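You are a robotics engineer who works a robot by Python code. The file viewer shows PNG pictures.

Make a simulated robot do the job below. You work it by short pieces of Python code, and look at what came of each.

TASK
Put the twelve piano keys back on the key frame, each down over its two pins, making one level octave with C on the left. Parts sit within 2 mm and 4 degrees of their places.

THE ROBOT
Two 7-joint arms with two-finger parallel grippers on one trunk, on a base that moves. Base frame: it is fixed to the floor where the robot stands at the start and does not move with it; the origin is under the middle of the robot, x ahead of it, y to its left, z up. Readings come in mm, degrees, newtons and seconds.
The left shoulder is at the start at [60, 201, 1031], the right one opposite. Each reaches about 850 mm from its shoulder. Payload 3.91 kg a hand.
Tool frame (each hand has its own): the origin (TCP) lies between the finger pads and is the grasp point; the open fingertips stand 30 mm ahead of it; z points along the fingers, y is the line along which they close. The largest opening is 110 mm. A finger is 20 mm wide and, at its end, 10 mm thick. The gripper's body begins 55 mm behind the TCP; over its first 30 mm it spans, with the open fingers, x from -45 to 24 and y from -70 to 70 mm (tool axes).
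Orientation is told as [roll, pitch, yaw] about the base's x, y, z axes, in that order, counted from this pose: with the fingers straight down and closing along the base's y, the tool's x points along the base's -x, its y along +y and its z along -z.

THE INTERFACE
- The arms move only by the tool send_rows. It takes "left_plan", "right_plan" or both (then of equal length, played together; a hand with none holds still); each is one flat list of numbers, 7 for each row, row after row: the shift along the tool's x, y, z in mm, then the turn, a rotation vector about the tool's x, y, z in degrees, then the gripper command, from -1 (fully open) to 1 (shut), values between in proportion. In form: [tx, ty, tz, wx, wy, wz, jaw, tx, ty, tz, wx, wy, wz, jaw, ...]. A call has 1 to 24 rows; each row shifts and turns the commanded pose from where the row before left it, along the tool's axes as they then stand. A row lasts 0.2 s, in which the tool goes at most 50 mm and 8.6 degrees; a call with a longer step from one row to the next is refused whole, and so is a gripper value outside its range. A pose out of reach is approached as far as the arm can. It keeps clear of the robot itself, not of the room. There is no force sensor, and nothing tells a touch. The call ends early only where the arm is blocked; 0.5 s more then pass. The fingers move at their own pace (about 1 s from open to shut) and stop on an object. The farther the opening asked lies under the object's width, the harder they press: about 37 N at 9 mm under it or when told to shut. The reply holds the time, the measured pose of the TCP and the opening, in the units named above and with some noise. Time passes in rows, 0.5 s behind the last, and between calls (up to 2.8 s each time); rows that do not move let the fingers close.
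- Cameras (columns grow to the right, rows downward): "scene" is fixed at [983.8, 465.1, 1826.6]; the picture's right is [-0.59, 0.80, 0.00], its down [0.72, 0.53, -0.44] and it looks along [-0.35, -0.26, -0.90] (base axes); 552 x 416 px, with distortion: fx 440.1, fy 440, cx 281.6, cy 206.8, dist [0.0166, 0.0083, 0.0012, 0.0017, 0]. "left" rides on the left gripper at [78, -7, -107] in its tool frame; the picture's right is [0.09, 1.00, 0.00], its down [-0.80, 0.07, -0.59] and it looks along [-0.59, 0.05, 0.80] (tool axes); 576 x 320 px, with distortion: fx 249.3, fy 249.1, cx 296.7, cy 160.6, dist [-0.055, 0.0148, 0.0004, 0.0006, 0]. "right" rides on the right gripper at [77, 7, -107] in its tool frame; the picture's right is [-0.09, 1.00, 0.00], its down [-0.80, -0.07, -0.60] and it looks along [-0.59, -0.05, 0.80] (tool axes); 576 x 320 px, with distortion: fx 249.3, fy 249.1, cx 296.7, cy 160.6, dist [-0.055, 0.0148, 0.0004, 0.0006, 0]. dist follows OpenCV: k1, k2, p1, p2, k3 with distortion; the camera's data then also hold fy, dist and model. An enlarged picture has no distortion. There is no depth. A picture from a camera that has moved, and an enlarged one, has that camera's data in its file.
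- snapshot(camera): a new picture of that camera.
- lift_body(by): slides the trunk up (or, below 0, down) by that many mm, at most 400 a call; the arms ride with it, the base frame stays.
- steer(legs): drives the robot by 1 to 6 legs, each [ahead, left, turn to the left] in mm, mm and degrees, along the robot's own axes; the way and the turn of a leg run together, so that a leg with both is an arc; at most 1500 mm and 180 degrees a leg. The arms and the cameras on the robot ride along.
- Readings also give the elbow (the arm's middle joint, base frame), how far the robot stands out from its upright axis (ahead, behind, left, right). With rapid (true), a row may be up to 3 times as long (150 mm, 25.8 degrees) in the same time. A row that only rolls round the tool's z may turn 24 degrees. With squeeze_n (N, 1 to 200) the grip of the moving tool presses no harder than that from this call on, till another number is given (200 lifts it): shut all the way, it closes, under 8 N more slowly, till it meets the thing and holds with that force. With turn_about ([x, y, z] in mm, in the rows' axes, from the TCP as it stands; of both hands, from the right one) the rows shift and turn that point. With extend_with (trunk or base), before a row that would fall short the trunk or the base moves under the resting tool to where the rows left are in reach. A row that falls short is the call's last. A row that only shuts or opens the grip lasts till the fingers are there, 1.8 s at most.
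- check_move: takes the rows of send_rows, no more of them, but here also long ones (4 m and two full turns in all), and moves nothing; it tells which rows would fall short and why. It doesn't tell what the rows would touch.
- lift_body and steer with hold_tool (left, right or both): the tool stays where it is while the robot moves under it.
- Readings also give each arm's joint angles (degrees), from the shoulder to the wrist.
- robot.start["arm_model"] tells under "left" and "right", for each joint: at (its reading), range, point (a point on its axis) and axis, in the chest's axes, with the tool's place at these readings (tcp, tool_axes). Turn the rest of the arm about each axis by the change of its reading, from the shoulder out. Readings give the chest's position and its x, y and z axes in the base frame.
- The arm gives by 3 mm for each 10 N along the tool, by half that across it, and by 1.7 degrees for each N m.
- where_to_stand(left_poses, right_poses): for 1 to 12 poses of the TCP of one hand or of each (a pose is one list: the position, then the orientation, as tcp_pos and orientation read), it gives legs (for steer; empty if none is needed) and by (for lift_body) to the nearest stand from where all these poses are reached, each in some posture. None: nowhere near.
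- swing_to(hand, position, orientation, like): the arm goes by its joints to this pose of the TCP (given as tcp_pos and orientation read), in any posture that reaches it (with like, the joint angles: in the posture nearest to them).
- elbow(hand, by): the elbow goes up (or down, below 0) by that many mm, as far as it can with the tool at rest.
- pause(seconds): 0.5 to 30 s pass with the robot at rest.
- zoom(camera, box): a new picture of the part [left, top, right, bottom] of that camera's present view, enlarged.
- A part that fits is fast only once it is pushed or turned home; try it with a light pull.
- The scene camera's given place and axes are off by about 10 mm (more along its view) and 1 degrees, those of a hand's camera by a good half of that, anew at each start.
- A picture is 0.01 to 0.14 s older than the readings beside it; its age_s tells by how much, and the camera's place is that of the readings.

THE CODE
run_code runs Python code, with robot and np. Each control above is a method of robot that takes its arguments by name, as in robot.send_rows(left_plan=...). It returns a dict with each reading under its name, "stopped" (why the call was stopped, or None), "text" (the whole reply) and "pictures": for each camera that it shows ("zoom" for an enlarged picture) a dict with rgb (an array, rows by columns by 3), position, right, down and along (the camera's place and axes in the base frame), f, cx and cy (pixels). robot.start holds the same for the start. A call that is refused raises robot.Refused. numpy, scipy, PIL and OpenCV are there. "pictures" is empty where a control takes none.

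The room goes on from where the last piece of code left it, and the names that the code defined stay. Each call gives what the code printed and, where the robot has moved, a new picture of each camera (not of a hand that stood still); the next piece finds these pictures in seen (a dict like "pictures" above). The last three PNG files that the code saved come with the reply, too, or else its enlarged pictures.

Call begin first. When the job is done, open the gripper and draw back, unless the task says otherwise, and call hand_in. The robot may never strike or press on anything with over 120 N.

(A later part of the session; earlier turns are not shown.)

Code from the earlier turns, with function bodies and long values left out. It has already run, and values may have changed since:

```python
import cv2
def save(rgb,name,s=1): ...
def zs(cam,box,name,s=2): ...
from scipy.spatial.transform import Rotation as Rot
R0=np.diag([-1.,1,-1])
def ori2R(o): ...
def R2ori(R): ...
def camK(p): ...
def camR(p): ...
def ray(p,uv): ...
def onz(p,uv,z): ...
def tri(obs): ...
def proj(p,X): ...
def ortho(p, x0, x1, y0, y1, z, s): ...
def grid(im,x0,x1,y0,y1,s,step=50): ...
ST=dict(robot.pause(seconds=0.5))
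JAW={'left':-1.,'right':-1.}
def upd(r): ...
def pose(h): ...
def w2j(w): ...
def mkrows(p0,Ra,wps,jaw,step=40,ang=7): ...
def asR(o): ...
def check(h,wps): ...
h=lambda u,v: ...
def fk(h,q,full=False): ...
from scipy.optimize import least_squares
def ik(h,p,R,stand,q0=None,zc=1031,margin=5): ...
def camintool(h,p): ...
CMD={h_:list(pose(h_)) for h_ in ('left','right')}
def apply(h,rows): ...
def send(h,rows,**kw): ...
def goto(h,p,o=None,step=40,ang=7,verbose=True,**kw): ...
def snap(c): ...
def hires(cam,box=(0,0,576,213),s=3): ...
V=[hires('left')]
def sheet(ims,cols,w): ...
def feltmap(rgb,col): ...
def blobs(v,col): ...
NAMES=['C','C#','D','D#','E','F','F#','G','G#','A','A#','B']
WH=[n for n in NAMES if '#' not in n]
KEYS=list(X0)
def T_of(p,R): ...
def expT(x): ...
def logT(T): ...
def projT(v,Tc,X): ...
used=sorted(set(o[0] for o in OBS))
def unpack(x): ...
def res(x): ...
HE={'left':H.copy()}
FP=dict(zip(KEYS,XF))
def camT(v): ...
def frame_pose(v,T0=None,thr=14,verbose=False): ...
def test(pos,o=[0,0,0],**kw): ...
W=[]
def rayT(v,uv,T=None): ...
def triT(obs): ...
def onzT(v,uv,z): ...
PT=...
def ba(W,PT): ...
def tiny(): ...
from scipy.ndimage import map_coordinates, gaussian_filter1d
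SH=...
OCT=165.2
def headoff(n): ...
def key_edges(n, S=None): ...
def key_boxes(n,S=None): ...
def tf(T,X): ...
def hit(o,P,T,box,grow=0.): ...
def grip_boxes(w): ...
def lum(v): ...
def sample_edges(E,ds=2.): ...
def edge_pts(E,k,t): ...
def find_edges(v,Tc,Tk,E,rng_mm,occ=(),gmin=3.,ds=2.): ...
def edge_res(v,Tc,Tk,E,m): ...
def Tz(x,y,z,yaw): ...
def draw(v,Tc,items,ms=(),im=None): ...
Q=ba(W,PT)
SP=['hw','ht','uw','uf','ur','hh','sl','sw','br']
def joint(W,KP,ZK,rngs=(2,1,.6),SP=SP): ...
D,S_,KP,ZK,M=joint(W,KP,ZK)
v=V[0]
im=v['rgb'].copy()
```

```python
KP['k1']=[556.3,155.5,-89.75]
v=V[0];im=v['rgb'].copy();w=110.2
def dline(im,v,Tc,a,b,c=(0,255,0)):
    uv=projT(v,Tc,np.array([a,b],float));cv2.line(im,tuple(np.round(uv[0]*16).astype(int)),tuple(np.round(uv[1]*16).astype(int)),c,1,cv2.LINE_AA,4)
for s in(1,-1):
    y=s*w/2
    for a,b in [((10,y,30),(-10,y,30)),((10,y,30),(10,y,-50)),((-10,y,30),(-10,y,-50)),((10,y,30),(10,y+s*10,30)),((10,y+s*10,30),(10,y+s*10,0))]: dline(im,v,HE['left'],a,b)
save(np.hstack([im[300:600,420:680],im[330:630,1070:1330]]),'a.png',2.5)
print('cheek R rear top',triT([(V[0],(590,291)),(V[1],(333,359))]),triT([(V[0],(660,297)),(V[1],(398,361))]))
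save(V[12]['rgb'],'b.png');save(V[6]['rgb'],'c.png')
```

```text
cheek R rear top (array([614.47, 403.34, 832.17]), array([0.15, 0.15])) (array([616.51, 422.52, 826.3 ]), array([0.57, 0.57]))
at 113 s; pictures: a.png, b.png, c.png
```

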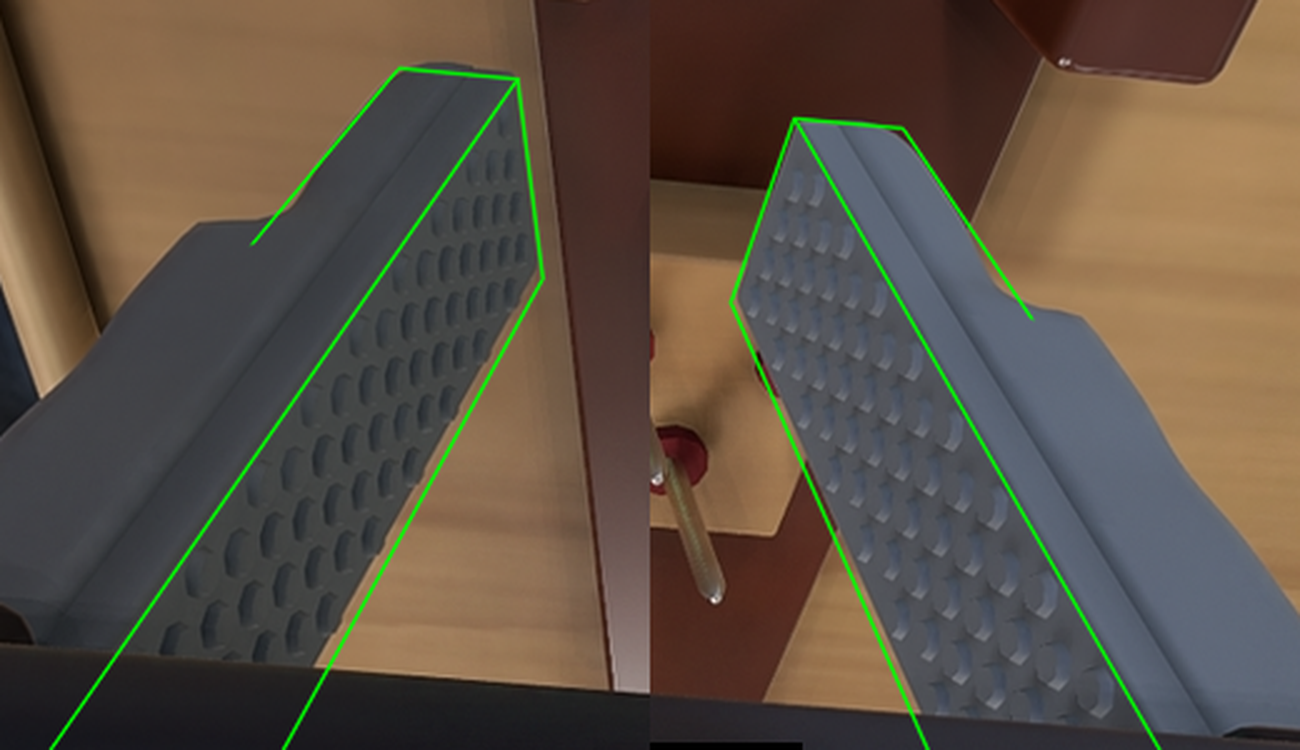

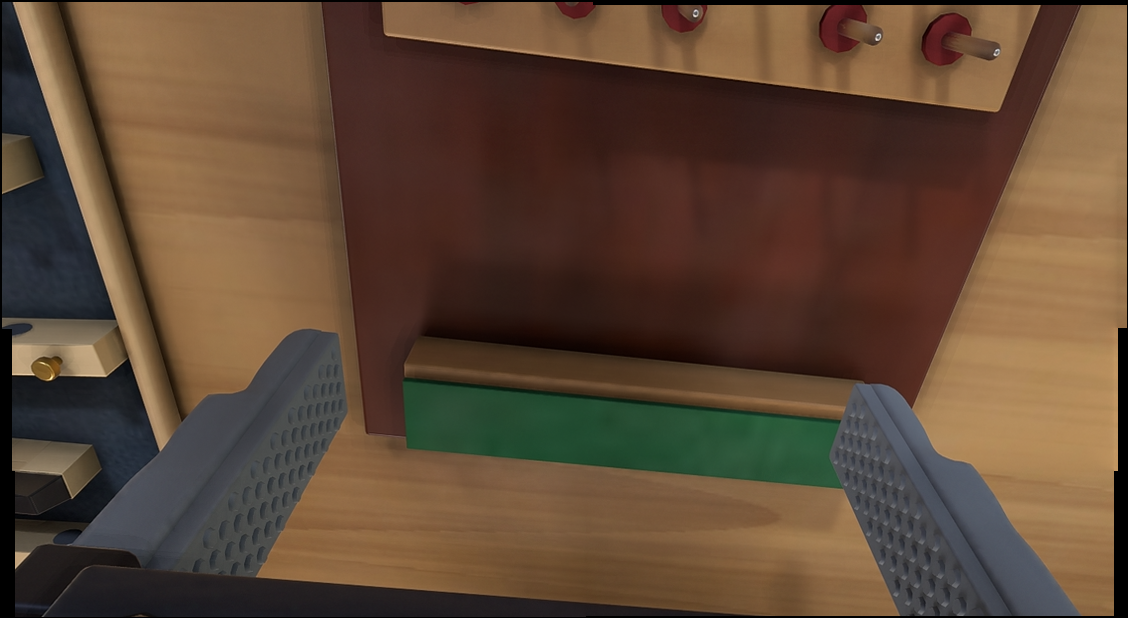

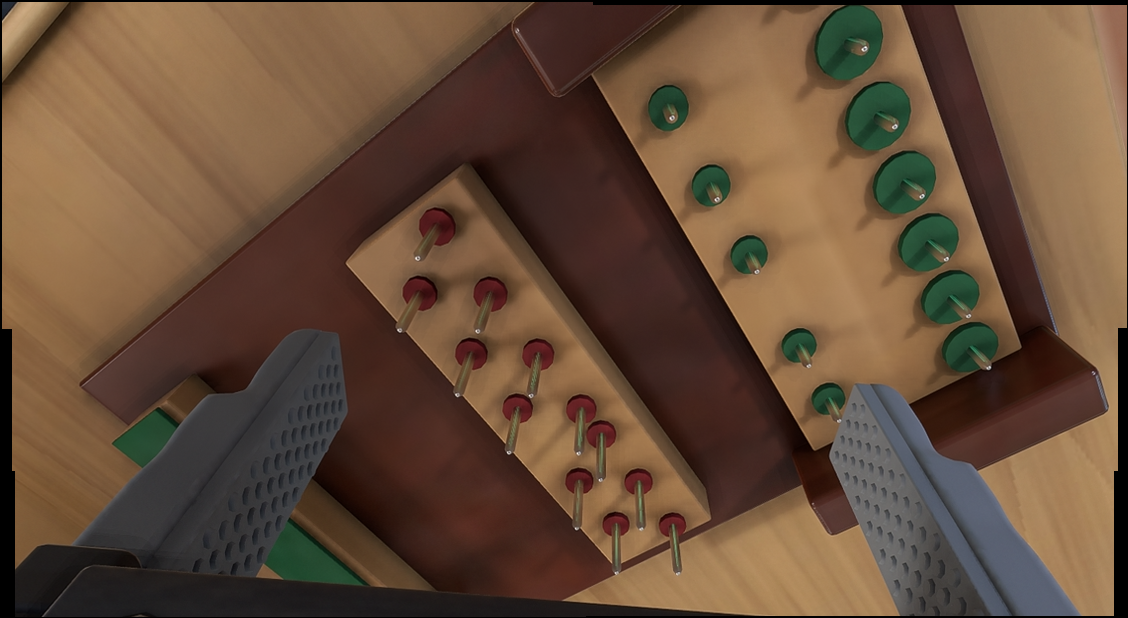

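```python
def fmodel(o,a,b,c):
    d={}
    for i,n in enumerate(NAMES):
        vb=o/2-(i+.5)*o/12
        d['b'+n]=(0 if n in WH else a,vb)
        d['f'+n]=(b,o/2-(WH.index(n)+.5)*o/7) if n in WH else (c,vb)
    return d
def f(x):
    d=fmodel(*x[3:]);T=Tz(x[0],x[1],0,x[2]);return np.concatenate([tf(T,[*d[k],0])[:2]-FP[k][:2] for k in KEYS])
s=least_squares(f,[670.5,509.7,-.35,165.2,20,-133.5,-80]);print(s.x,abs(s.fun).max())
TF=Tz(s.x[0],s.x[1],821.0,s.x[2]);FM=fmodel(*s.x[3:]);OCT=s.x[3]
def tipmap(v):
    if 'tm' not in v:
        B=v['rgb'][...,2].astype(np.float32);k=v['f']/700
        v['tm']=cv2.GaussianBlur(B,(0,0),1.5*k)-cv2.GaussianBlur(B,(0,0),4*k)
    return v['tm']
def find_tip(v,uv,r=6,thr=12):
    m=tipmap(v);r=int(np.ceil(r));u0,v0=np.round(uv).astype(int)
    if u0<r+6 or v0<r+6 or u0>m.shape[1]-r-7 or v0>m.shape[0]-r-7: return None
    p=m[v0-r:v0+r+1,u0-r:u0+r+1];j,i=np.unravel_index(p.argmax(),p.shape)
    if p[j,i]<thr or i in(0,2*r) or j in (0,2*r): return None
    i+=u0-r;j+=v0-r;q=int(round(4*v['f']/700));pp=np.maximum(m[j-q:j+q+1,i-q:i+q+1]-.4*m[j,i],0)
    a=np.arange(-q,q+1);return np.array([i+(pp.sum(0)@a)/pp.sum(),j+(pp.sum(1)@a)/pp.sum()])
for kind,z in (('b',851),('f',827)):
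    for i in used:
        v=V[i];R_=[]
        for k in KEYS:
            if k[0]!=kind: continue
            P=tf(TF,[*FM[k],z-821]);t=find_tip(v,projT(v,v['T'],P))
            if t is not None and not any(hit(v['T'][:3,3],P[None],v['T']@np.linalg.inv(HE['left']),b,2)[0] for b in grip_boxes(110)): R_.append(onzT(v,t,z)-P)
        if R_: print(kind,i,len(R_),np.median(R_,0)[:2].round(2),np.std(R_,0)[:2].round(2),'cam',(v['T'][:3,3]-tf(TF,[0 if kind=='b' else -100,0,z-821])).round(0))
print('back felt',triT([(V[12],(404,380)),(V[6],(157,407))]),triT([(V[12],(407,447)),(V[6],(113,443))]))
print('cheek',triT([(V[0],(590,291)),(V[6],(513,24))]),triT([(V[0],(660,297)),(V[6],(555,96))]))
```

```text
[ 670.444  509.74    -0.44   165.163   20.106 -133.435  -80.164] 0.17385245060938814
b 0 11 [-0.1  -0.12] [0.16 0.14] cam [-141.  -28.  178.]
b 1 7 [-0.06 -0.16] [0.13 0.15] cam [-172.  -27.  198.]
b 2 6 [0.05 0.02] [0.04 0.04] cam [-57. -26. 233.]
b 3 9 [-0.33  0.08] [0.04 0.1 ] cam [ 15. -26. 195.]
b 5 11 [-0.09 -0.15] [0.09 0.14] cam [-70. -25. 159.]
b 6 12 [ 0.08 -0.15] [0.06 0.08] cam [ -86. -104.  209.]
b 7 12 [ 0.03 -0.01] [0.1  0.12] cam [ -39. -118.  209.]
b 8 12 [ 0.   -0.07] [0.11 0.19] cam [-100.   61.  209.]
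b 9 12 [ 0.06 -0.08] [0.04 0.18] cam [-58.  79. 209.]
b 10 10 [-0.03 -0.19] [0.11 0.07] cam [-100. -103.  207.]
b 11 9 [-0.06  0.15] [0.12 0.17] cam [-100.   52.  212.]
f 0 9 [-0.  -0.1] [0.09 0.13] cam [-41. -29. 202.]
f 1 12 [ 0.03 -0.12] [0.11 0.18] cam [-72. -28. 222.]
f 2 12 [ 0.16 -0.01] [0.14 0.17] cam [ 43. -26. 257.]
f 3 5 [-0.02 -0.01] [0.06 0.14] cam [115. -27. 219.]
f 4 12 [ 0.18 -0.01] [0.15 0.21] cam [ 27. -17. 227.]
f 6 10 [ 0.2  -0.18] [0.09 0.18] cam [  14. -105.  233.]
f 7 12 [ 0.19 -0.2 ] [0.18 0.24] cam [  61. -119.  233.]
f 8 9 [0.01 0.21] [0.13 0.23] cam [  0.  61. 233.]
f 9 8 [0.13 0.12] [0.14 0.16] cam [ 42.  78. 233.]
f 10 12 [ 0.16 -0.24] [0.09 0.16] cam [  -0. -104.  231.]
f 11 12 [0.12 0.14] [0.12 0.26] cam [  0.  51. 236.]
back felt (array([806.63, 425.72, 817.5 ]), array([1.1, 1.1])) (array([832.69, 425.83, 820.43]), array([1.1, 1.1]))
cheek (array([612.97, 404.51, 835.03]), array([0.23, 0.23])) (array([613.73, 424.18, 833.58]), array([0.13, 0.13]))
at 113 s; pictures: none, as the robot has not moved
```

```python
ZT={'b':30.0,'f':6.0}
def tip_pts(TF_=None):
    return tf(TF if TF_ is None else TF_,[[*FM[k],ZT[k[0]]] for k in KEYS])
goto('left',[640,400,950],[0,0,0],verbose=False);goto('left',[620,490,915],[0,0,0],verbose=False)
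def meas():
    upd(robot.pause(seconds=.5));v=hires('left',(200,20,440,153),2.4);v=hires('left',(190,25,478,185),2);Tt=frame_pose(v,thr=22);t,R=CMD['left']
    return np.r_[Tt[:3,3]-t,Rot.from_matrix(Tt[:3,:3]@R.T).as_rotvec(degrees=True)],pose('left')[0]-t
for n in [1,1,1,1,1,1,12,12,12,12,12,12,1,1,1]:
    send('left',[[0,0,0,0,0,0,-1]]*n);a,b=meas();print(n,a.round(2),b.round(1))
tiny()
```

```text
1 [-1.39 -0.48 -0.27  0.18 -0.08  0.12] [ 0.3 -1.3  0.2]
1 [-1.52 -0.43 -0.34  0.15 -0.15  0.1 ] [ 0.3 -1.3  0.2]
1 [-1.42 -0.37 -0.33  0.12 -0.09  0.11] [ 0.3 -1.3  0.2]
1 [-1.44 -0.48 -0.35  0.17 -0.11  0.11] [ 0.3 -1.3  0.2]
1 [-1.21 -0.32 -0.34  0.09  0.02  0.1 ] [ 0.3 -1.3  0.2]
1 [-1.35  0.1  -0.15 -0.14 -0.03  0.05] [ 0.3 -1.3  0.2]
12 [-1.47 -0.27 -0.29  0.06 -0.11  0.08] [ 0.3 -1.3  0.2]
12 [-1.25 -0.21 -0.3   0.02  0.01  0.09] [ 0.3 -1.3  0.2]
12 [-1.28  0.05 -0.23 -0.11  0.    0.06] [ 0.3 -1.3  0.2]
12 [-1.32  0.1  -0.14 -0.14 -0.01  0.05] [ 0.3 -1.3  0.2]
12 [-1.15  0.03 -0.25 -0.1   0.08  0.09] [ 0.3 -1.3  0.2]
12 [-1.31 -0.22 -0.3   0.04 -0.03  0.09] [ 0.3 -1.3  0.2]
1 [-1.52 -0.45 -0.28  0.15 -0.14  0.11] [ 0.3 -1.3  0.2]
1 [-1.28 -0.36 -0.35  0.11 -0.01  0.1 ] [ 0.3 -1.3  0.2]
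1 [-1.31 -0.43 -0.35  0.15 -0.04  0.12] [ 0.3 -1.3  0.2]
at 143 s; pictures: scene, left, t.png
```

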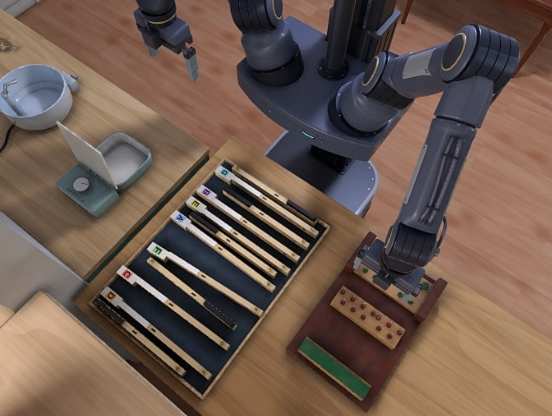

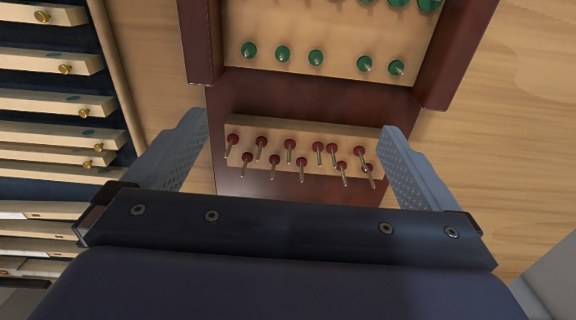

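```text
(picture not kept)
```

```python
def meas():
    upd(robot.pause(seconds=.5));v=hires('left',(190,25,478,185),2);Tt=frame_pose(v,thr=22);t,R=CMD['left']
    q=np.array([0,0,95.]);return tf(Tt,q)-(t+R@q),Rot.from_matrix(Tt[:3,:3]@R.T).as_rotvec(degrees=True)[2],pose('left')[0]-t
last=meas()[0]
for d,n in [((0,.5,0),1),((0,.5,0),1),((0,-.5,0),1),((0,-.5,0),1),((.5,0,0),1),((-.5,0,0),1),((0,.5,0),8),((0,.5,0),8),((0,-.5,0),8),((0,-.5,0),8),((0,0,8),1),((0,0,8),1),((0,0,-8),1),((0,0,-8),1),((0,0,8),8),((0,0,8),8),((0,0,-8),8),((0,0,-8),8),((0,0,2),1),((0,0,2),1),((0,0,2),1),((0,0,2),1),((0,.05,0),1),((0,.05,0),1)]:
    send('left',[list(np.array(d)/n)+[0,0,0,-1]]*n);a,y,b=meas();print(d,n,a.round(2),'change',(a-last).round(2),round(y,2),b.round(1));last=a
tiny()
```

```text
(0, 0.5, 0) 1 [-1.28 -0.68 -0.26] change [ 0.   -0.54 -0.02] 0.09 [ 0.3 -1.8  0.2]
(0, 0.5, 0) 1 [-1.02  0.08 -0.13] change [0.27 0.75 0.13] 0.09 [-0.4 -0.8 -0. ]
(0, -0.5, 0) 1 [-1.    0.6  -0.08] change [0.02 0.52 0.05] 0.07 [-0.4 -0.3 -0. ]
(0, -0.5, 0) 1 [-1.74  0.29 -0.79] change [-0.73 -0.31 -0.71] 0.09 [-1.2 -0.5 -0.8]
(0.5, 0, 0) 1 [-1.24  0.31 -0.86] change [ 0.5   0.02 -0.07] 0.08 [-0.7 -0.5 -0.8]
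(-0.5, 0, 0) 1 [-1.75  0.3  -0.83] change [-0.51 -0.    0.03] 0.07 [-1.2 -0.5 -0.8]
(0, 0.5, 0) 8 [-1.33  0.78 -0.68] change [0.42 0.48 0.16] 0.1 [ 0.5  0.3 -0. ]
(0, 0.5, 0) 8 [-1.66  0.58 -0.35] change [-0.33 -0.21  0.32] 0.13 [0.1 0.1 0.3]
(0, -0.5, 0) 8 [-1.56  0.7  -0.04] change [0.1  0.12 0.31] 0.06 [0.3 0.2 0.5]
(0, -0.5, 0) 8 [-1.06  0.64 -0.77] change [ 0.5  -0.06 -0.72] 0.12 [ 0.   1.3 -0. ]
(0, 0, 8) 1 [-0.73  0.3  -1.09] change [ 0.33 -0.35 -0.32] 0.07 [ 0.8 -0.2 -0.4]
(0, 0, 8) 1 [-1.65  0.21 -0.87] change [-0.91 -0.08  0.22] 0.11 [-0.4 -0.5 -0.3]
(0, 0, -8) 1 [-1.1  -0.24 -0.4 ] change [ 0.54 -0.46  0.48] 0.14 [-0.4 -0.2  0.4]
(0, 0, -8) 1 [-1.02 -0.59 -1.31] change [ 0.08 -0.35 -0.92] 0.08 [ 0.3 -1.5 -1.2]
(0, 0, 8) 8 [-1.29  1.32 -0.29] change [-0.27  1.91  1.03] 0.11 [0.3 0.5 0.6]
(0, 0, 8) 8 [-1.46 -0.01 -0.6 ] change [-0.17 -1.33 -0.32] 0.05 [ 0.1 -0.9 -0.2]
(0, 0, -8) 8 [-1.72 -0.01 -0.44] change [-0.26  0.    0.16] 0.11 [-0.6 -0.5  0.4]
(0, 0, -8) 8 [-1.06  0.03 -0.4 ] change [0.66 0.03 0.04] 0.09 [ 1.1 -0.8 -0.6]
(0, 0, 2) 1 [-0.97 -0.13 -0.51] change [ 0.09 -0.16 -0.1 ] 0.09 [-0.1 -0.8 -0. ]
(0, 0, 2) 1 [-0.04  0.3  -0.23] change [0.92 0.43 0.28] 0.1 [ 0.6 -0.6 -1.5]
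(0, 0, 2) 1 [-0.83  0.4  -0.44] change [-0.79  0.11 -0.21] 0.1 [-0.1 -0.3 -0.2]
(0, 0, 2) 1 [-0.73  0.21 -0.37] change [ 0.1  -0.2   0.07] 0.12 [ 0.  -1.2 -0.2]
(0, 0.05, 0) 1 [-0.73  0.15 -0.39] change [-0.   -0.05 -0.02] 0.13 [ 0.  -1.3 -0.2]
(0, 0.05, 0) 1 [-0.72  0.09 -0.29] change [ 0.01 -0.07  0.1 ] 0.13 [ 0.1 -1.3 -0.2]
at 177 s; pictures: scene, left, t.png
```

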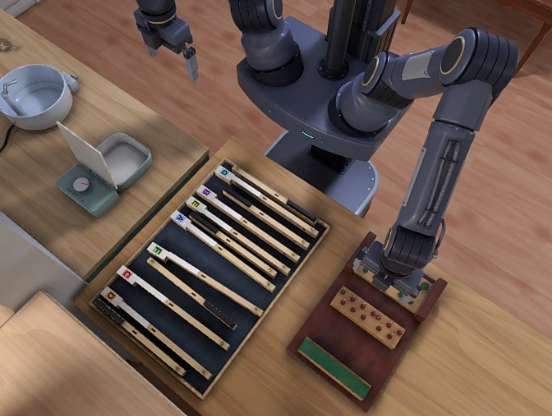

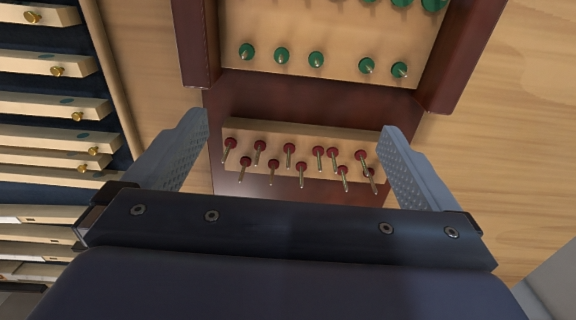

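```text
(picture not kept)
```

```python
def grip(h,w,**kw):
    JAW[h]=w2j(w);send(h,[[0,0,0,0,0,0,JAW[h]]],**kw);upd(robot.pause(seconds=.5));return ST[h+'_gripper_width']
def keyT(n): return Tz(KP[n][0],KP[n][1],ZK,KP[n][2])
def look(h,box=(175,0,415,200),s=2.4):
    upd(robot.pause(seconds=.5));v=hires(h,box,s);v['w']=ST[h+'_gripper_width'];return v
def gocc(v,Tt,g=1.): return [(Tt,b,g) for b in grip_boxes(v['w'])]
def tray_fit(v,n,rngs=(4,2,1,.6),others=True,T0=None,show=None):
    """true tool pose in the tray map; the target key is free in x,y,yaw"""
    h=v['cam'];T0=T_of(*v['cmd']) if T0 is None else T0;ks=[n]+([k for k in KP if k!=n and abs(KP[k][0]-KP[n][0])<60] if others else []);E={k:key_edges(k) for k in ks}
    def un(x): return T0@expT(x[:6]),{k:keyT(k)@Tz(x[6+3*j],x[7+3*j],0,x[8+3*j]) for j,k in enumerate(ks)}
    x=np.zeros(6+3*len(ks));pr=np.r_[[2,2,1.2,.2,.2,.2],[.3,.3,.1]*len(ks)]
    for rg in rngs:
        Tt,Tk=un(x);occ=gocc(v,Tt)+[(Tk[k],b,-.3) for k in ks for b in key_boxes(k)]
        M={k:find_edges(v,Tt@HE[h],Tk[k],E[k],rg,occ) for k in ks}
        def f(x):
            Tt,Tk=un(x);return np.r_[np.concatenate([edge_res(v,Tt@HE[h],Tk[k],E[k],M[k]) for k in ks])/max(.7,rg*1.2),x/pr]
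        s=least_squares(f,x,loss='cauchy',max_nfev=40);x=s.x
    Tt,Tk=un(x);r=edge_res(v,Tt@HE[h],Tk[n],E[n],M[n])
    rel=np.linalg.inv(Tt)@Tk[n]
    print('tool err',x[:6].round(2),'n',len(r),'med',np.median(abs(r)).round(2),'key in tool',relstr(rel))
    if show: save(draw(v,Tt@HE[h],[(Tk[k],E[k]) for k in ks]),show)
    return Tt,Tk[n],rel
def relstr(rel):
    Rr=rel[:3,:3]@R0
    if Rr[0,0]<0: Rr=Rr@np.diag([-1.,-1,1])
    return str(rel[:3,3].round(2))+' rot '+str(Rot.from_matrix(Rr).as_rotvec(degrees=True).round(2))
def want(ug,depth,flip=False): return T_of([ug,0,30-depth],R0) if not flip else T_of([-ug,0,30-depth],np.diag([1.,-1,-1]))
def gotoT(h,T,**kw): return goto(h,T[:3,3],T[:3,:3],**kw)
def up(dz): return T_of([0,0,dz],np.eye(3))
def corr(h,rel,relwant,rot=(0,0,1)):
    """move so that the object, now at rel in the tool frame, comes to relwant"""
    d=rel@np.linalg.inv(relwant);rv=Rot.from_matrix(d[:3,:3]).as_rotvec(degrees=True)*np.array(rot)
    return T_of(*CMD[h])@T_of(d[:3,3],Rot.from_rotvec(rv,degrees=True).as_matrix())
n='B';Tg=keyT(n)@np.linalg.inv(want(40,12))
goto('left',[620,490,950],[0,0,0],verbose=False)
print(grip('left',28))
gotoT('left',up(100)@Tg);gotoT('left',up(24)@Tg)
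v=look('left');Tt,Tk,rel=tray_fit(v,n,show='a.png')
```

```text
28.5
left at [662.8 176.4 921.2] [0.1, 0.1, 90.1] err [ 0.1 -2.2 -0.7] [-0.1   0.1  -0.16] w 28.5
left at [663.9 176.7 844.8] [0.2, 0.2, 90.2] err [ 1.2 -1.9 -1.1] [-0.2   0.2  -0.06] w 28.5
tool err [ 0.4  -1.11  1.14  0.01  0.03 -0.  ] n 146 med 0.15 key in tool [39.55  1.12 40.88] rot [-0.01 -0.03  0.03]
at 185 s; pictures: scene, left, a.png
```

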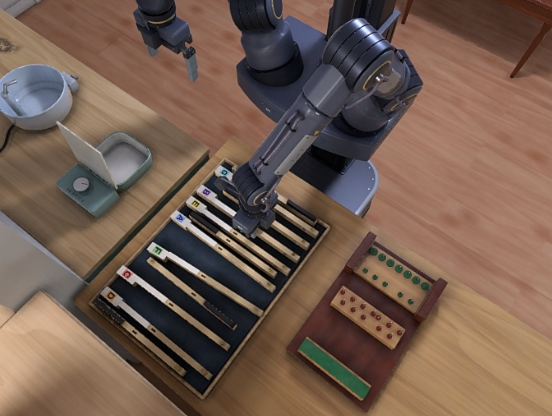

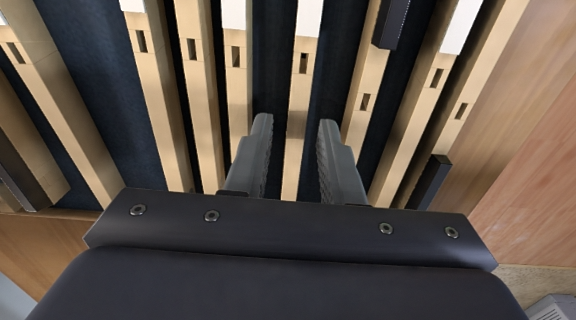

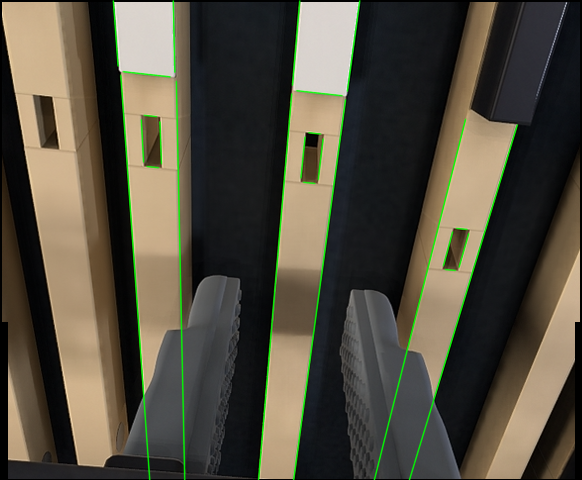

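```python
gotoT('left',corr('left',rel,want(40,12)),step=12)
v=look('left');Tt,Tk,rel=tray_fit(v,n)
if abs(rel[1,3])>.8 or abs(rel[2,3]-18)>1.2:
    gotoT('left',corr('left',rel,want(40,12)));v=look('left');Tt,Tk,rel=tray_fit(v,n)
print('grip',grip('left',0,squeeze_n=30))
def hand_fit(v,n,rel0,rngs=(2,1,.5),show=None,pr=(3,1,2,1.5,2,.6),verbose=True):
    h=v['cam'];E=key_edges(n);x=np.zeros(6);un=lambda x:expT(np.r_[x[:3],0,0,0])@T_of([0,0,25],np.eye(3))@expT(np.r_[0,0,0,x[3:]])@T_of([0,0,-25],np.eye(3))@rel0
    for rg in rngs:
        rel=un(x);m=find_edges(v,HE[h],rel,E,rg,gocc(v,np.eye(4),.0)+[(rel,b,-.3) for b in key_boxes(n)],ds=1.)
        s=least_squares(lambda x:np.r_[edge_res(v,HE[h],un(x),E,m)/max(.7,rg*1.5),x/np.array(pr)*2],x,loss='cauchy',max_nfev=40);x=s.x
    rel=un(x);r=edge_res(v,HE[h],rel,E,m)
    if verbose:print('in hand',relstr(rel),'n',len(r),'med',np.median(abs(r)).round(2))
    if show: save(draw(v,HE[h],[],[m],draw(v,HE[h],[(rel,E)])),show)
    return rel
box=(230,0,370,200)
v=look('left',box,4);rel=hand_fit(v,n,rel)
gotoT('left',up(15)@T_of(*CMD['left']),step=8);gotoT('left',up(70)@T_of(*CMD['left']),step=25)
v=look('left',box,4);rel=hand_fit(v,n,rel,show='a.png')
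```

```text
left at [661.5 178.7 821.6] [0.2, 0.1, 90.2] err [-0.1 -0.3 -1.5] [-0.1   0.2  -0.04] w 28.5
tool err [ 0.13 -0.53  1.28 -0.02  0.08 -0.04] n 127 med 0.07 key in tool [40.31 -0.54 17.91] rot [ 0.02 -0.08  0.02]
grip 11.7
in hand [40.84  0.31 17.37] rot [0.07 0.21 0.19] n 170 med 0.09
left at [660.1 179.1 837.1] [0.3, 0.1, 90.3] err [-1.5  0.1 -1. ] [-0.1   0.3   0.06] w 11.7
left at [661.8 178.6 907.5] [0.4, 0.1, 90.1] err [ 0.2 -0.4 -0.6] [-0.1   0.4  -0.14] w 11.7
in hand [40.89  0.3  17.13] rot [0.15 0.26 0.22] n 186 med 0.09
at 191 s; pictures: scene, left, a.png
```

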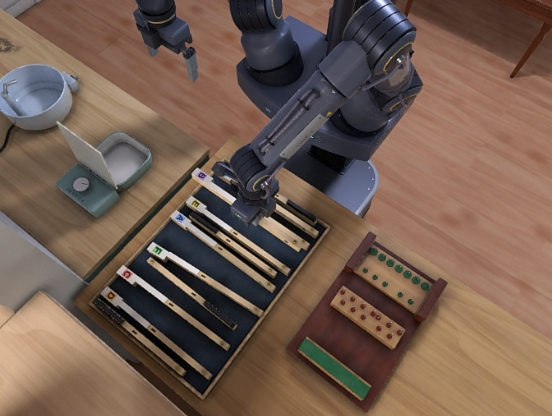

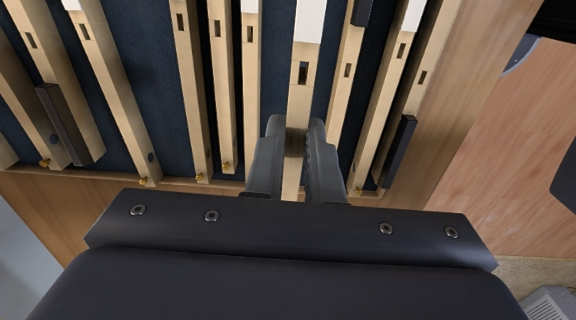

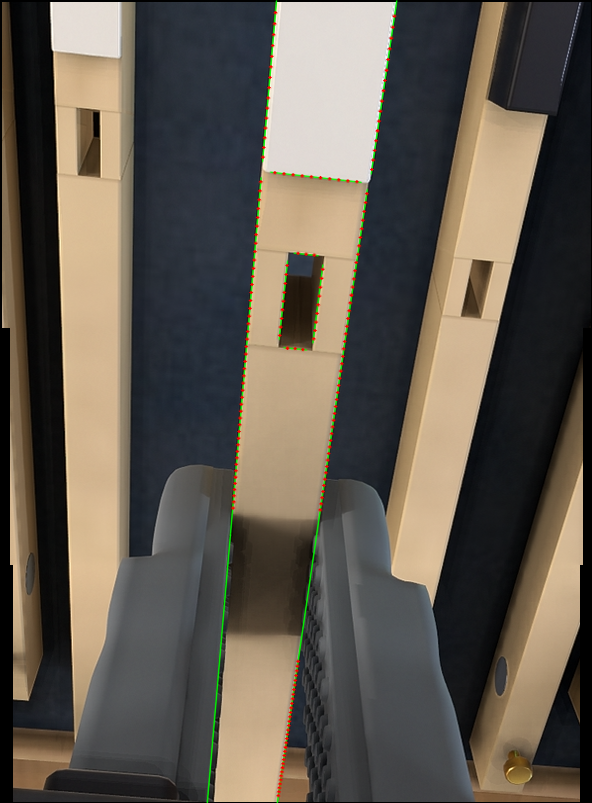

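```python
PLACED={}
ZS=1.6   # felt top above the felt centre
def seatT(n,lift=0.,pitch=0.): return TF@T_of([*FM['b'+n],ZS+lift],Rot.from_euler('y',pitch,degrees=True).as_matrix())@T_of([0,0,SH['H']],np.eye(3))
def blobs2(v,col):
    k=(v['f']/700)**2
    m=feltmap(v['rgb'],col);mk=(m>0.3) if col=='g' else (m>0.85)&(v['rgb'][...,0]>50)
    mk=cv2.morphologyEx(mk.astype(np.uint8),cv2.MORPH_OPEN,np.ones((3,3)));mk=cv2.morphologyEx(mk,cv2.MORPH_CLOSE,np.ones((5,5)))
    cs,_=cv2.findContours(mk,cv2.RETR_EXTERNAL,cv2.CHAIN_APPROX_NONE);out=[]
    for c in cs:
        hl=cv2.convexHull(c);A=cv2.contourArea(hl)
        if A<250*k or A>12000*k or 4*np.pi*A/cv2.arcLength(hl,True)**2<0.88: continue
        M=cv2.moments(hl);out.append((M['m10']/M['m00'],M['m01']/M['m00'],A))
    return np.array(out).reshape(-1,3)
def frame_fit(v,held=None,T0=None,rngs=(5,2,1.2),show=None,usekeys=True):
    h=v['cam'];T0=T_of(*v['cmd']) if T0 is None else T0;x=np.zeros(6);lum(v)
    TP=tip_pts();FC=tf(TF,[[*FM[k],0 if k[0]=='b' else -11.5] for k in KEYS]);B={c:blobs2(v,c) for c in 'gr'}
    ring=np.array([[np.cos(a),np.sin(a),0] for a in np.arange(8)*np.pi/4]);Hh,Ww=v['L'].shape
    def inside(uv): return all((uv[:,0]>8)&(uv[:,0]<Ww-9)&(uv[:,1]>8)&(uv[:,1]<Hh-9)) and v['ok'][uv[:,1].astype(int),uv[:,0].astype(int)].all()
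    for rg in rngs:
        Tt=T0@expT(x);Tc=Tt@HE[h];o=Tc[:3,3]
        occ=gocc(v,Tt)+([(Tt@held[1],b,.5) for b in key_boxes(held[0])] if held else [])+[(T,b,0) for k,T in PLACED.items() for b in key_boxes(k)]
        vis=lambda P:not any(hit(o,P,T,b,g).any() for T,b,g in occ)
        P3=[];U=[];wt=[];nm=[]
        for j,k in enumerate(KEYS):
            pxmm=v['f']/np.linalg.norm(TP[j]-o)
            if inside(projT(v,Tc,TP[j:j+1])) and vis(TP[j]+ring*1.):
                t=find_tip(v,projT(v,Tc,TP[j]),max(3,rg*pxmm),thr=8)
                if t is not None: P3.append(TP[j]);U.append(t);wt.append(.15*pxmm);nm.append('t'+k)
            P=FC[j]+ring*(11 if k[0]=='f' and k[1:] in WH else 6.5);b=B['g' if k[0]=='f' else 'r']
            if len(b) and inside(projT(v,Tc,P)) and vis(P):
                d=np.linalg.norm(b[:,:2]-projT(v,Tc,FC[j]),axis=1)
                if d.min()<rg*pxmm: P3.append(FC[j]);U.append(b[d.argmin(),:2]);wt.append(.12*pxmm);nm.append('c'+k)
        P3=np.array(P3).reshape(-1,3);U=np.array(U).reshape(-1,2);wt=np.array(wt)*max(1,rg/1.5)
        s=least_squares(lambda x:np.r_[((projT(v,T0@expT(x)@HE[h],P3)-U)/wt[:,None]).ravel(),x/[2,2,1.5,.15,.15,.3]],x,loss='cauchy',f_scale=1.5);x=s.x
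    Tt=T0@expT(x);r=abs(s.fun[:-6]).reshape(-1,2).max(1)
    print('frame: tool err',x.round(2),'tips',sum(a[0]=='t' for a in nm),'felts',sum(a[0]=='c' for a in nm),'med',np.median(r).round(2),'bad',[a for a,q in zip(nm,r) if q>3])
    v['T']=Tt@HE[h]
    if show:
        im=draw(v,v['T'],[(Tt@held[1],key_edges(held[0]))] if held else [])
        for uv in projT(v,v['T'],P3): cv2.circle(im,tuple(np.round(uv*16).astype(int)),16*7,(0,255,255),1,cv2.LINE_AA,4)
        save(im,show)
    return Tt
def report(n,Tk):
    A=np.linalg.inv(TF)@Tk;H_=SH['H'];b=np.array(FM['b'+n]);f_=np.array(FM['f'+n])
    pb=tf(A,[0,0,-H_]);pf=tf(A,[*(f_-b),-H_]);pr=tf(A,[150,0,-H_]);e=Rot.from_matrix(A[:3,:3]).as_euler('xyz',degrees=True)
    print(n,'hole off',(pb[:2]-b).round(2),'lift',round(pb[2]-ZS,2),'| front off',(pf[:2]-f_).round(2),'lift',round(pf[2]-ZS,1),'| rear v',round(pr[1]-b[1],2),'| rpy',e.round(2))
    return pb[:2]-b,pb[2]-ZS,pf[:2]-f_,e
gotoT('left',up(25)@T_of(*CMD['left']))
gotoT('left',seatT(n,75)@np.linalg.inv(rel),step=30,ang=6)
gotoT('left',seatT(n,42)@np.linalg.inv(rel),step=15)
v=look('left',(150,0,576,133),2.4);Tt=frame_fit(v,(n,rel),show='a.png');report(n,Tt@rel)
v2=look('left',box,4);rel=hand_fit(v2,n,rel);report(n,Tt@rel)
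```

```text
left at [661.9 178.3 932.7] [0.3, 0.1, 90.1] err [ 0.3 -0.7 -0.4] [-0.1   0.3  -0.14] w 11.7
left at [711.2 433.2 933.5] [0.2, -0.3, -0.2] err [ 0.5 -0.3 -1.4] [ 0.05 -0.04  0.02] w 11.7
left at [711.6 431.5 901.3] [0.1, -0.2, -0.2] err [ 0.9 -2.  -0.6] [-0.04  0.06  0.02] w 11.7
frame: tool err [ 0.07 -0.87  0.92 -0.13 -0.15 -0.22] tips 11 felts 10 med 0.53 bad ['cbE']
B hole off [ 0.03 -0.94] lift 40.98 | front off [ 0.02 -1.44] lift 40.6 | rear v -0.37 | rpy [ 0.13 -0.15  0.22]
in hand [40.84  0.32 17.19] rot [0.6  0.12 0.27] n 178 med 0.13
B hole off [ 0.14 -1.08] lift 40.91 | front off [ 0.13 -1.46] lift 40.2 | rear v -0.64 | rpy [-0.33 -0.29  0.17]
at 198 s; pictures: scene, left, a.png
```

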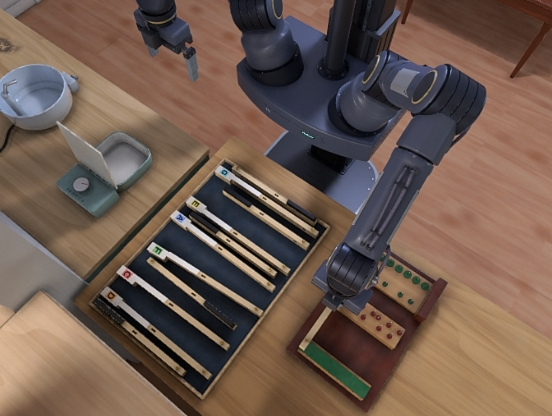

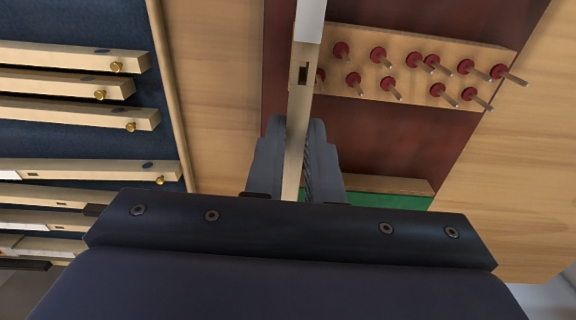

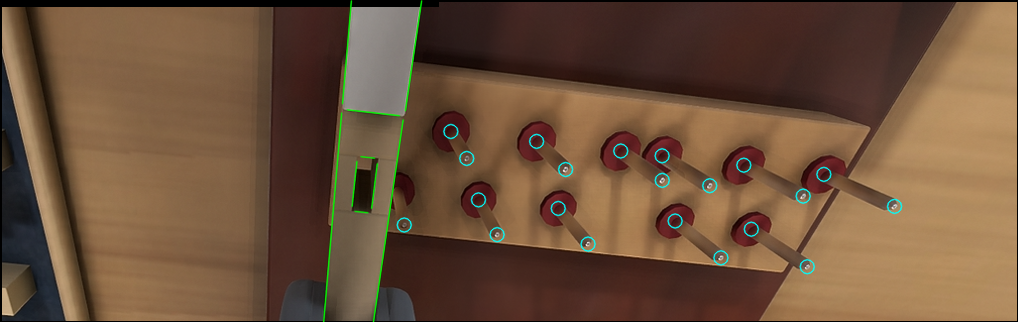

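```python
rel=T_of([40.89,.3,17.13],Rot.from_rotvec([.1,.24,.23],degrees=True).as_matrix()@R0)
def steer_to(h,Tt,rel,Tkw,gain=1.,rp=.5,**kw):
    """shift the command by what the key lacks"""
    Tw=Tkw@np.linalg.inv(rel);rv=Rot.from_matrix(Tw[:3,:3]@Tt[:3,:3].T).as_rotvec()*np.array([rp,rp,1])
    dR=Rot.from_rotvec(rv).as_matrix();q=tf(rel,[0,0,-SH['H']])
    dp=tf(Tkw,[0,0,-SH['H']])-(Tt[:3,3]+dR@Tt[:3,:3]@q)
    dp[:2]*=gain
    return goto(h,CMD[h][0]+dp,dR@CMD[h][1],verbose=False,**kw)
FB=(150,0,576,133)
def step(n,lift,pitch=0,show=None,box=None,**kw):
    global Tt,v
    steer_to('left',Tt,rel,seatT(n,lift,pitch),**kw)
    v=look('left',FB if box is None else box,2.4);Tt=frame_fit(v,(n,rel),show=show);return report(n,Tt@rel)
for i in range(4):
    o=step(n,32,show='a.png')
    if abs(o[0]).max()<.45 and abs(o[2][1])<.5:break
zs('scene',[280,220,440,380],'b.png',1.5);
```

```text
frame: tool err [ 0.23 -1.75  0.04 -0.2  -0.22 -0.42] tips 11 felts 9 med 0.66 bad []
B hole off [-0.12 -0.99] lift 32.83 | front off [-0.14 -1.45] lift 32.5 | rear v -0.46 | rpy [ 0.16 -0.16  0.2 ]
frame: tool err [-0.3  -0.83  0.49 -0.    0.06 -0.12] tips 11 felts 10 med 0.57 bad ['cbE']
B hole off [0.35 1.  ] lift 31.75 | front off [0.38 1.69] lift 32.2 | rear v 0.23 | rpy [-0.12  0.21 -0.3 ]
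frame: tool err [ 0.21 -1.    0.74 -0.14 -0.14 -0.31] tips 11 felts 10 med 0.57 bad ['cbE']
B hole off [-0.38 -0.21] lift 31.61 | front off [-0.39 -0.64] lift 31.4 | rear v 0.27 | rpy [ 0.08 -0.1   0.18]
frame: tool err [ 1.03 -0.51  0.13 -0.15 -0.14 -0.  ] tips 11 felts 10 med 0.64 bad ['cbE']
B hole off [-0.81  0.72] lift 32.6 | front off [-0.78  1.43] lift 32.5 | rear v -0.07 | rpy [ 0.05 -0.06 -0.3 ]
at 203 s; pictures: scene, left, a.png, b.png
```

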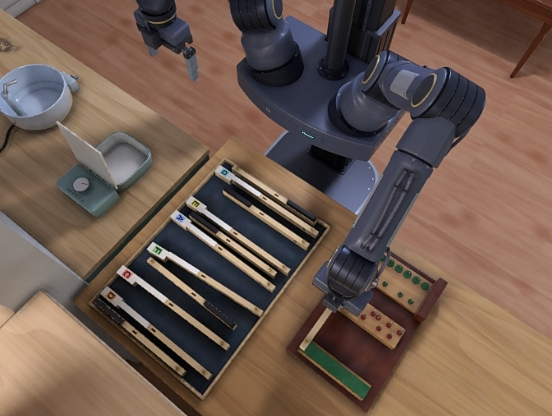

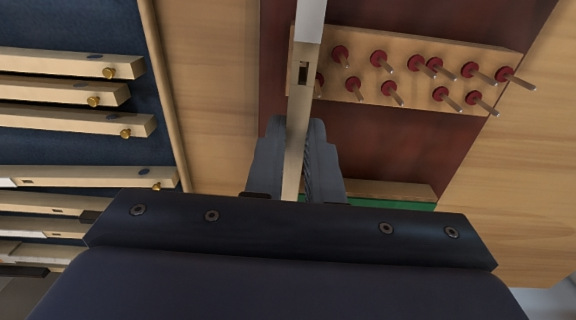

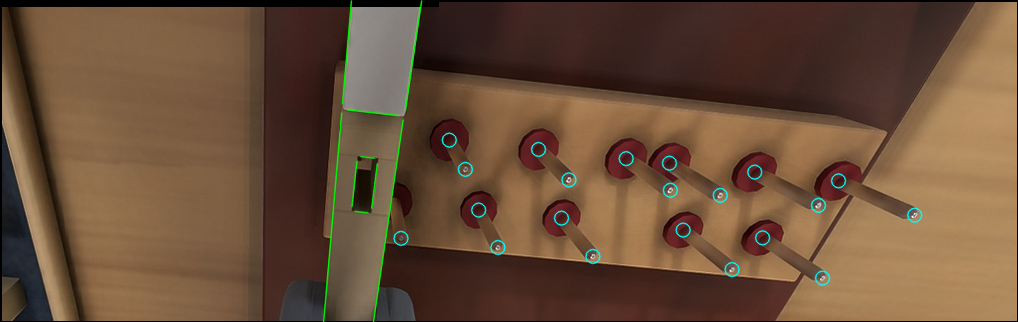

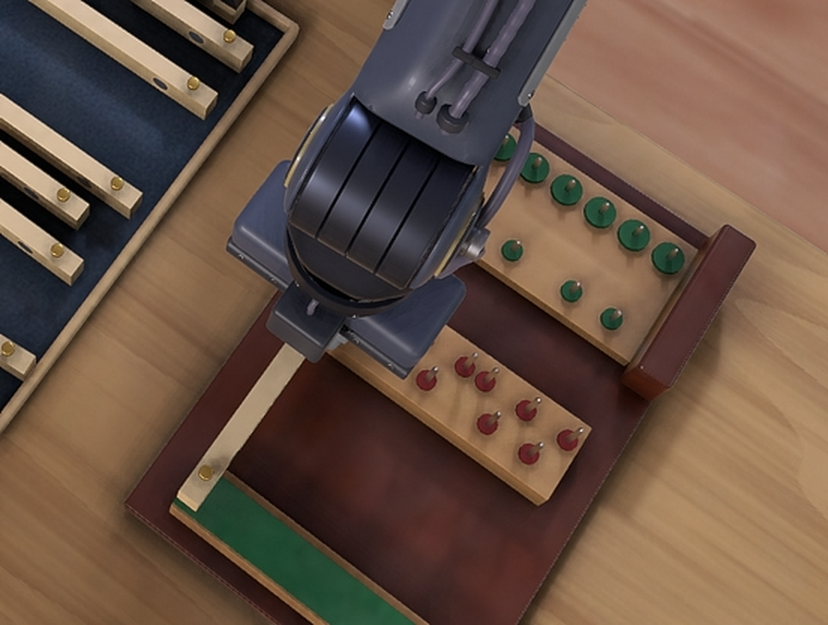

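```python
ERRS=[np.array(e) for e in ([0.07,-0.87,0.92,-0.13,-0.15,-0.22],[0.23,-1.75,0.04,-0.2,-0.22,-0.42],[-0.3,-0.83,0.49,0,0.06,-0.12],[0.21,-1.,0.74,-0.14,-0.14,-0.31],[1.03,-0.51,0.13,-0.15,-0.14,0])]
def bias():
    E_=np.array(ERRS[-8:]);w=.75**np.arange(len(E_))[::-1];return w@E_/w.sum()
HAND='left'
def measure(n,show=None,box=None):
    global Tt,v
    v=look(HAND,FB if box is None else box,2.4);Tt=frame_fit(v,(n,rel),show=show);return report(n,Tt@rel)
def step(n,lift,pitch=0,show=None,box=None,learn=True,keeprot=False,off=(0,0),**kw):
    Tw=T_of([off[0],off[1],0],np.eye(3))@seatT(n,lift,pitch)@np.linalg.inv(rel)@np.linalg.inv(expT(bias()))
    if keeprot: Tw[:3,:3]=CMD[HAND][1]
    gotoT(HAND,Tw,verbose=False,**kw)
    o=measure(n,show,box)
    if learn: ERRS.append(logT(np.linalg.inv(T_of(*CMD[HAND]))@Tt))
    return o
for i in range(4):
    o=step(n,31.5)
    if abs(o[0]).max()<.5 and abs(o[2][1])<.7:break
o=step(n,24,keeprot=True,learn=False)
v2=look('left',(262,30,350,110),6);rel2=hand_fit(v2,n,rel);save(v2['rgb'],'a.png')
```

```text
frame: tool err [ 0.19  0.    0.41 -0.16 -0.14  0.1 ] tips 11 felts 10 med 0.47 bad ['cbE']
B hole off [0.19 1.12] lift 31.49 | front off [0.22 1.76] lift 31.4 | rear v 0.4 | rpy [ 0.04 -0.02 -0.28]
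frame: tool err [ 0.04  0.1   0.22 -0.02 -0.06 -0.3 ] tips 11 felts 8 med 0.52 bad []
B hole off [0.24 0.51] lift 31.74 | front off [0.22 0.04] lift 31.9 | rear v 1.03 | rpy [-0.12  0.07  0.2 ]
frame: tool err [ 0.34 -0.3   1.02 -0.1  -0.09 -0.36] tips 11 felts 10 med 0.51 bad ['cbE']
B hole off [-0.11 -0.03] lift 30.86 | front off [-0.13 -0.52] lift 30.9 | rear v 0.52 | rpy [-0.    0.02  0.21]
frame: tool err [ 0.66 -0.17  1.03 -0.05 -0.13 -0.36] tips 11 felts 9 med 0.57 bad ['cbE']
B hole off [-0.37  0.03] lift 23.49 | front off [-0.39 -0.46] lift 23.4 | rear v 0.57 | rpy [-0.05 -0.03  0.21]
in hand [40.79  0.39 17.38] rot [0.06 0.07 0.34] n 104 med 0.21
at 207 s; pictures: scene, left, a.png
```

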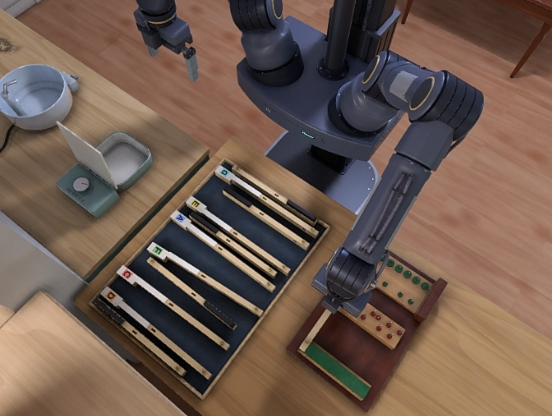

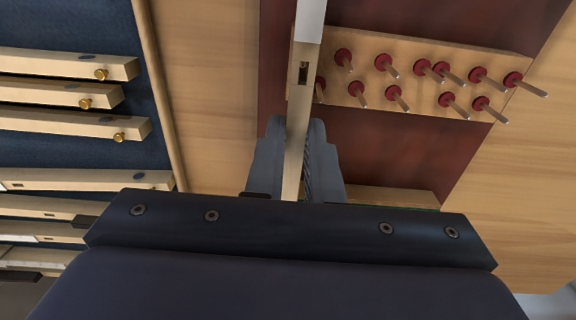

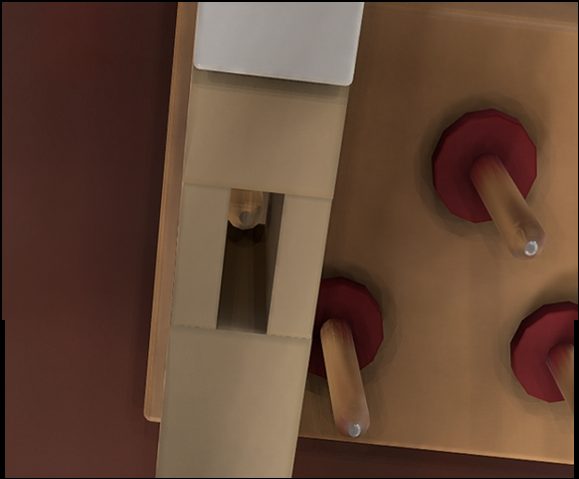

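```python
def down(dz,step=4):
    goto(HAND,CMD[HAND][0]+[0,0,-dz],verbose=False,step=step)
HB=(240,0,384,200)
def inhand(n,show=None): return hand_fit(look(HAND,HB,4),n,rel,show=show,pr=(3,1,2,.3,2,.6))
down(15);o=measure(n);inhand(n)
down(o[1]-3);o=measure(n);inhand(n)
down(o[1]-.5);o=measure(n,show='b.png');inhand(n,'a.png')
```

```text
frame: tool err [ 0.47 -0.63 -0.78 -0.06 -0.1  -0.34] tips 10 felts 7 med 0.75 bad []
B hole off [-0.21 -0.42] lift 10.32 | front off [-0.22 -0.85] lift 10.3 | rear v 0.08 | rpy [-0.05  0.    0.19]
in hand [40.82  0.37 17.31] rot [0.11 0.08 0.31] n 185 med 0.07
frame: tool err [ 0.95 -0.17  0.14 -0.15 -0.13 -0.33] tips 8 felts 10 med 0.76 bad ['cbE']
B hole off [-0.67  0.11] lift 2.06 | front off [-0.68 -0.31] lift 2.0 | rear v 0.58 | rpy [ 0.05 -0.03  0.18]
in hand [40.83  0.37 17.26] rot [0.11 0.07 0.32] n 186 med 0.09
frame: tool err [ 1.06 -0.46 -1.24 -0.05 -0.12 -0.23] tips 8 felts 7 med 0.85 bad []
B hole off [-0.78 -0.17] lift 1.88 | front off [-0.79 -0.35] lift 1.8 | rear v 0.05 | rpy [-0.05 -0.02  0.08]
in hand [40.83  0.37 17.24] rot [0.11 0.08 0.32] n 186 med 0.08
at 213 s; pictures: scene, left, b.png, a.png
```

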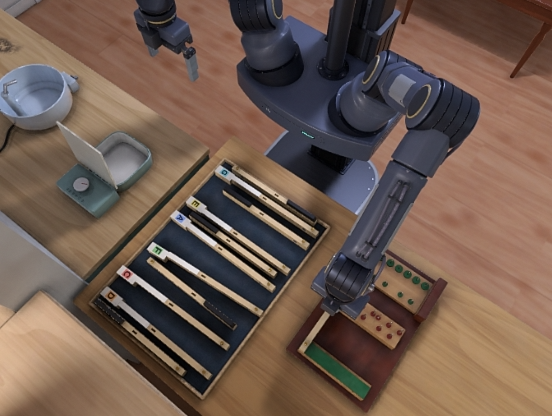

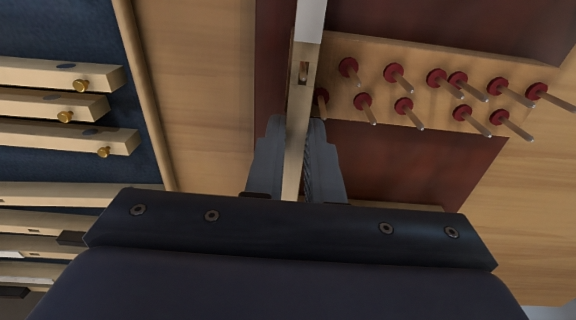

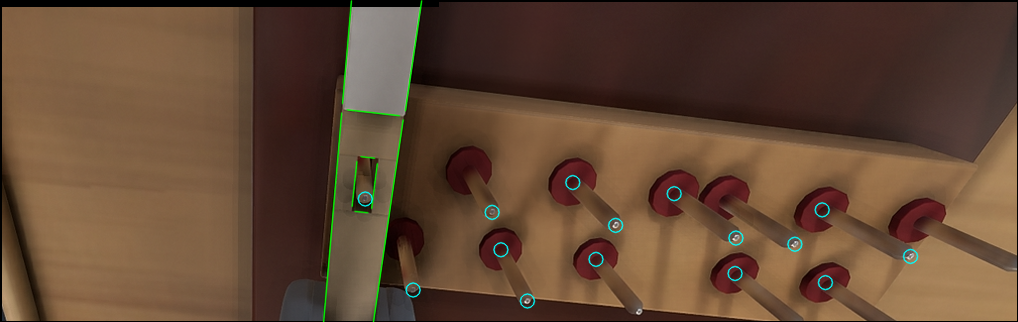

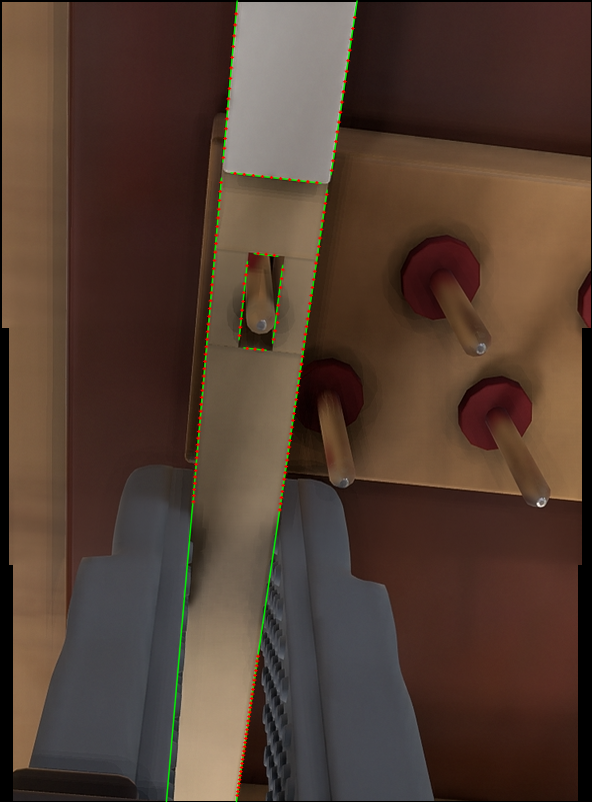

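```python
down(1.);o=measure(n);r2=inhand(n)
print(grip('left',19))
v=look('left',HB,4);r3=hand_fit(v,n,rel,rngs=(3,1.5,.5),pr=(3,2,4,2,3,1));measure(n);report(n,Tt@r3)
goto('left',CMD['left'][0]+[0,0,30],step=10)
goto('left',[620,470,930],[0,0,0])
v=look('left',(130,0,470,200),2.4);PLACED['B']=seatT('B');Tt=frame_fit(v);save(draw(v,v['T'],[(PLACED['B'],key_edges('B'))]),'a.png')
zs('scene',[280,220,440,380],'b.png',1.5);
```

```text
frame: tool err [ 0.84 -0.52 -1.99 -0.15 -0.08 -0.29] tips 8 felts 9 med 0.88 bad ['cbE']
B hole off [-0.6  -0.21] lift 1.67 | front off [-0.61 -0.53] lift 1.7 | rear v 0.16 | rpy [0.05 0.03 0.14]
in hand [40.84  0.38 17.22] rot [0.11 0.07 0.33] n 186 med 0.08
18.4
in hand [40.69  0.6  14.78] rot [-0.15  0.05  0.4 ] n 265 med 0.04
frame: tool err [ 0.69 -0.44  1.6   0.07 -0.2  -0.28] tips 8 felts 8 med 0.77 bad ['cbE']
B hole off [-0.36 -0.26] lift -2.02 | front off [-0.37 -0.55] lift -2.3 | rear v 0.06 | rpy [-0.17 -0.1   0.12]
B hole off [-0.11  0.13] lift 0.33 | front off [-0.1   0.25] lift -0.3 | rear v -0.0 | rpy [ 0.08 -0.29 -0.05]
left at [710.1 433.2 888.1] [-0.3, -0.2, -0.2] err [-0.8 -0.7 -1.5] [-0.3  -0.06  0.16] w 18.4
left at [622.6 467.7 930.5] [-0.3, 0.3, -0.2] err [ 2.6 -2.3  0.5] [-0.3  0.3 -0.2] w 18.4
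frame: tool err [-0.92 -1.93 -0.39 -0.02 -0.01 -0.02] tips 11 felts 8 med 0.71 bad []
at 219 s; pictures: scene, left, a.png, b.png
```

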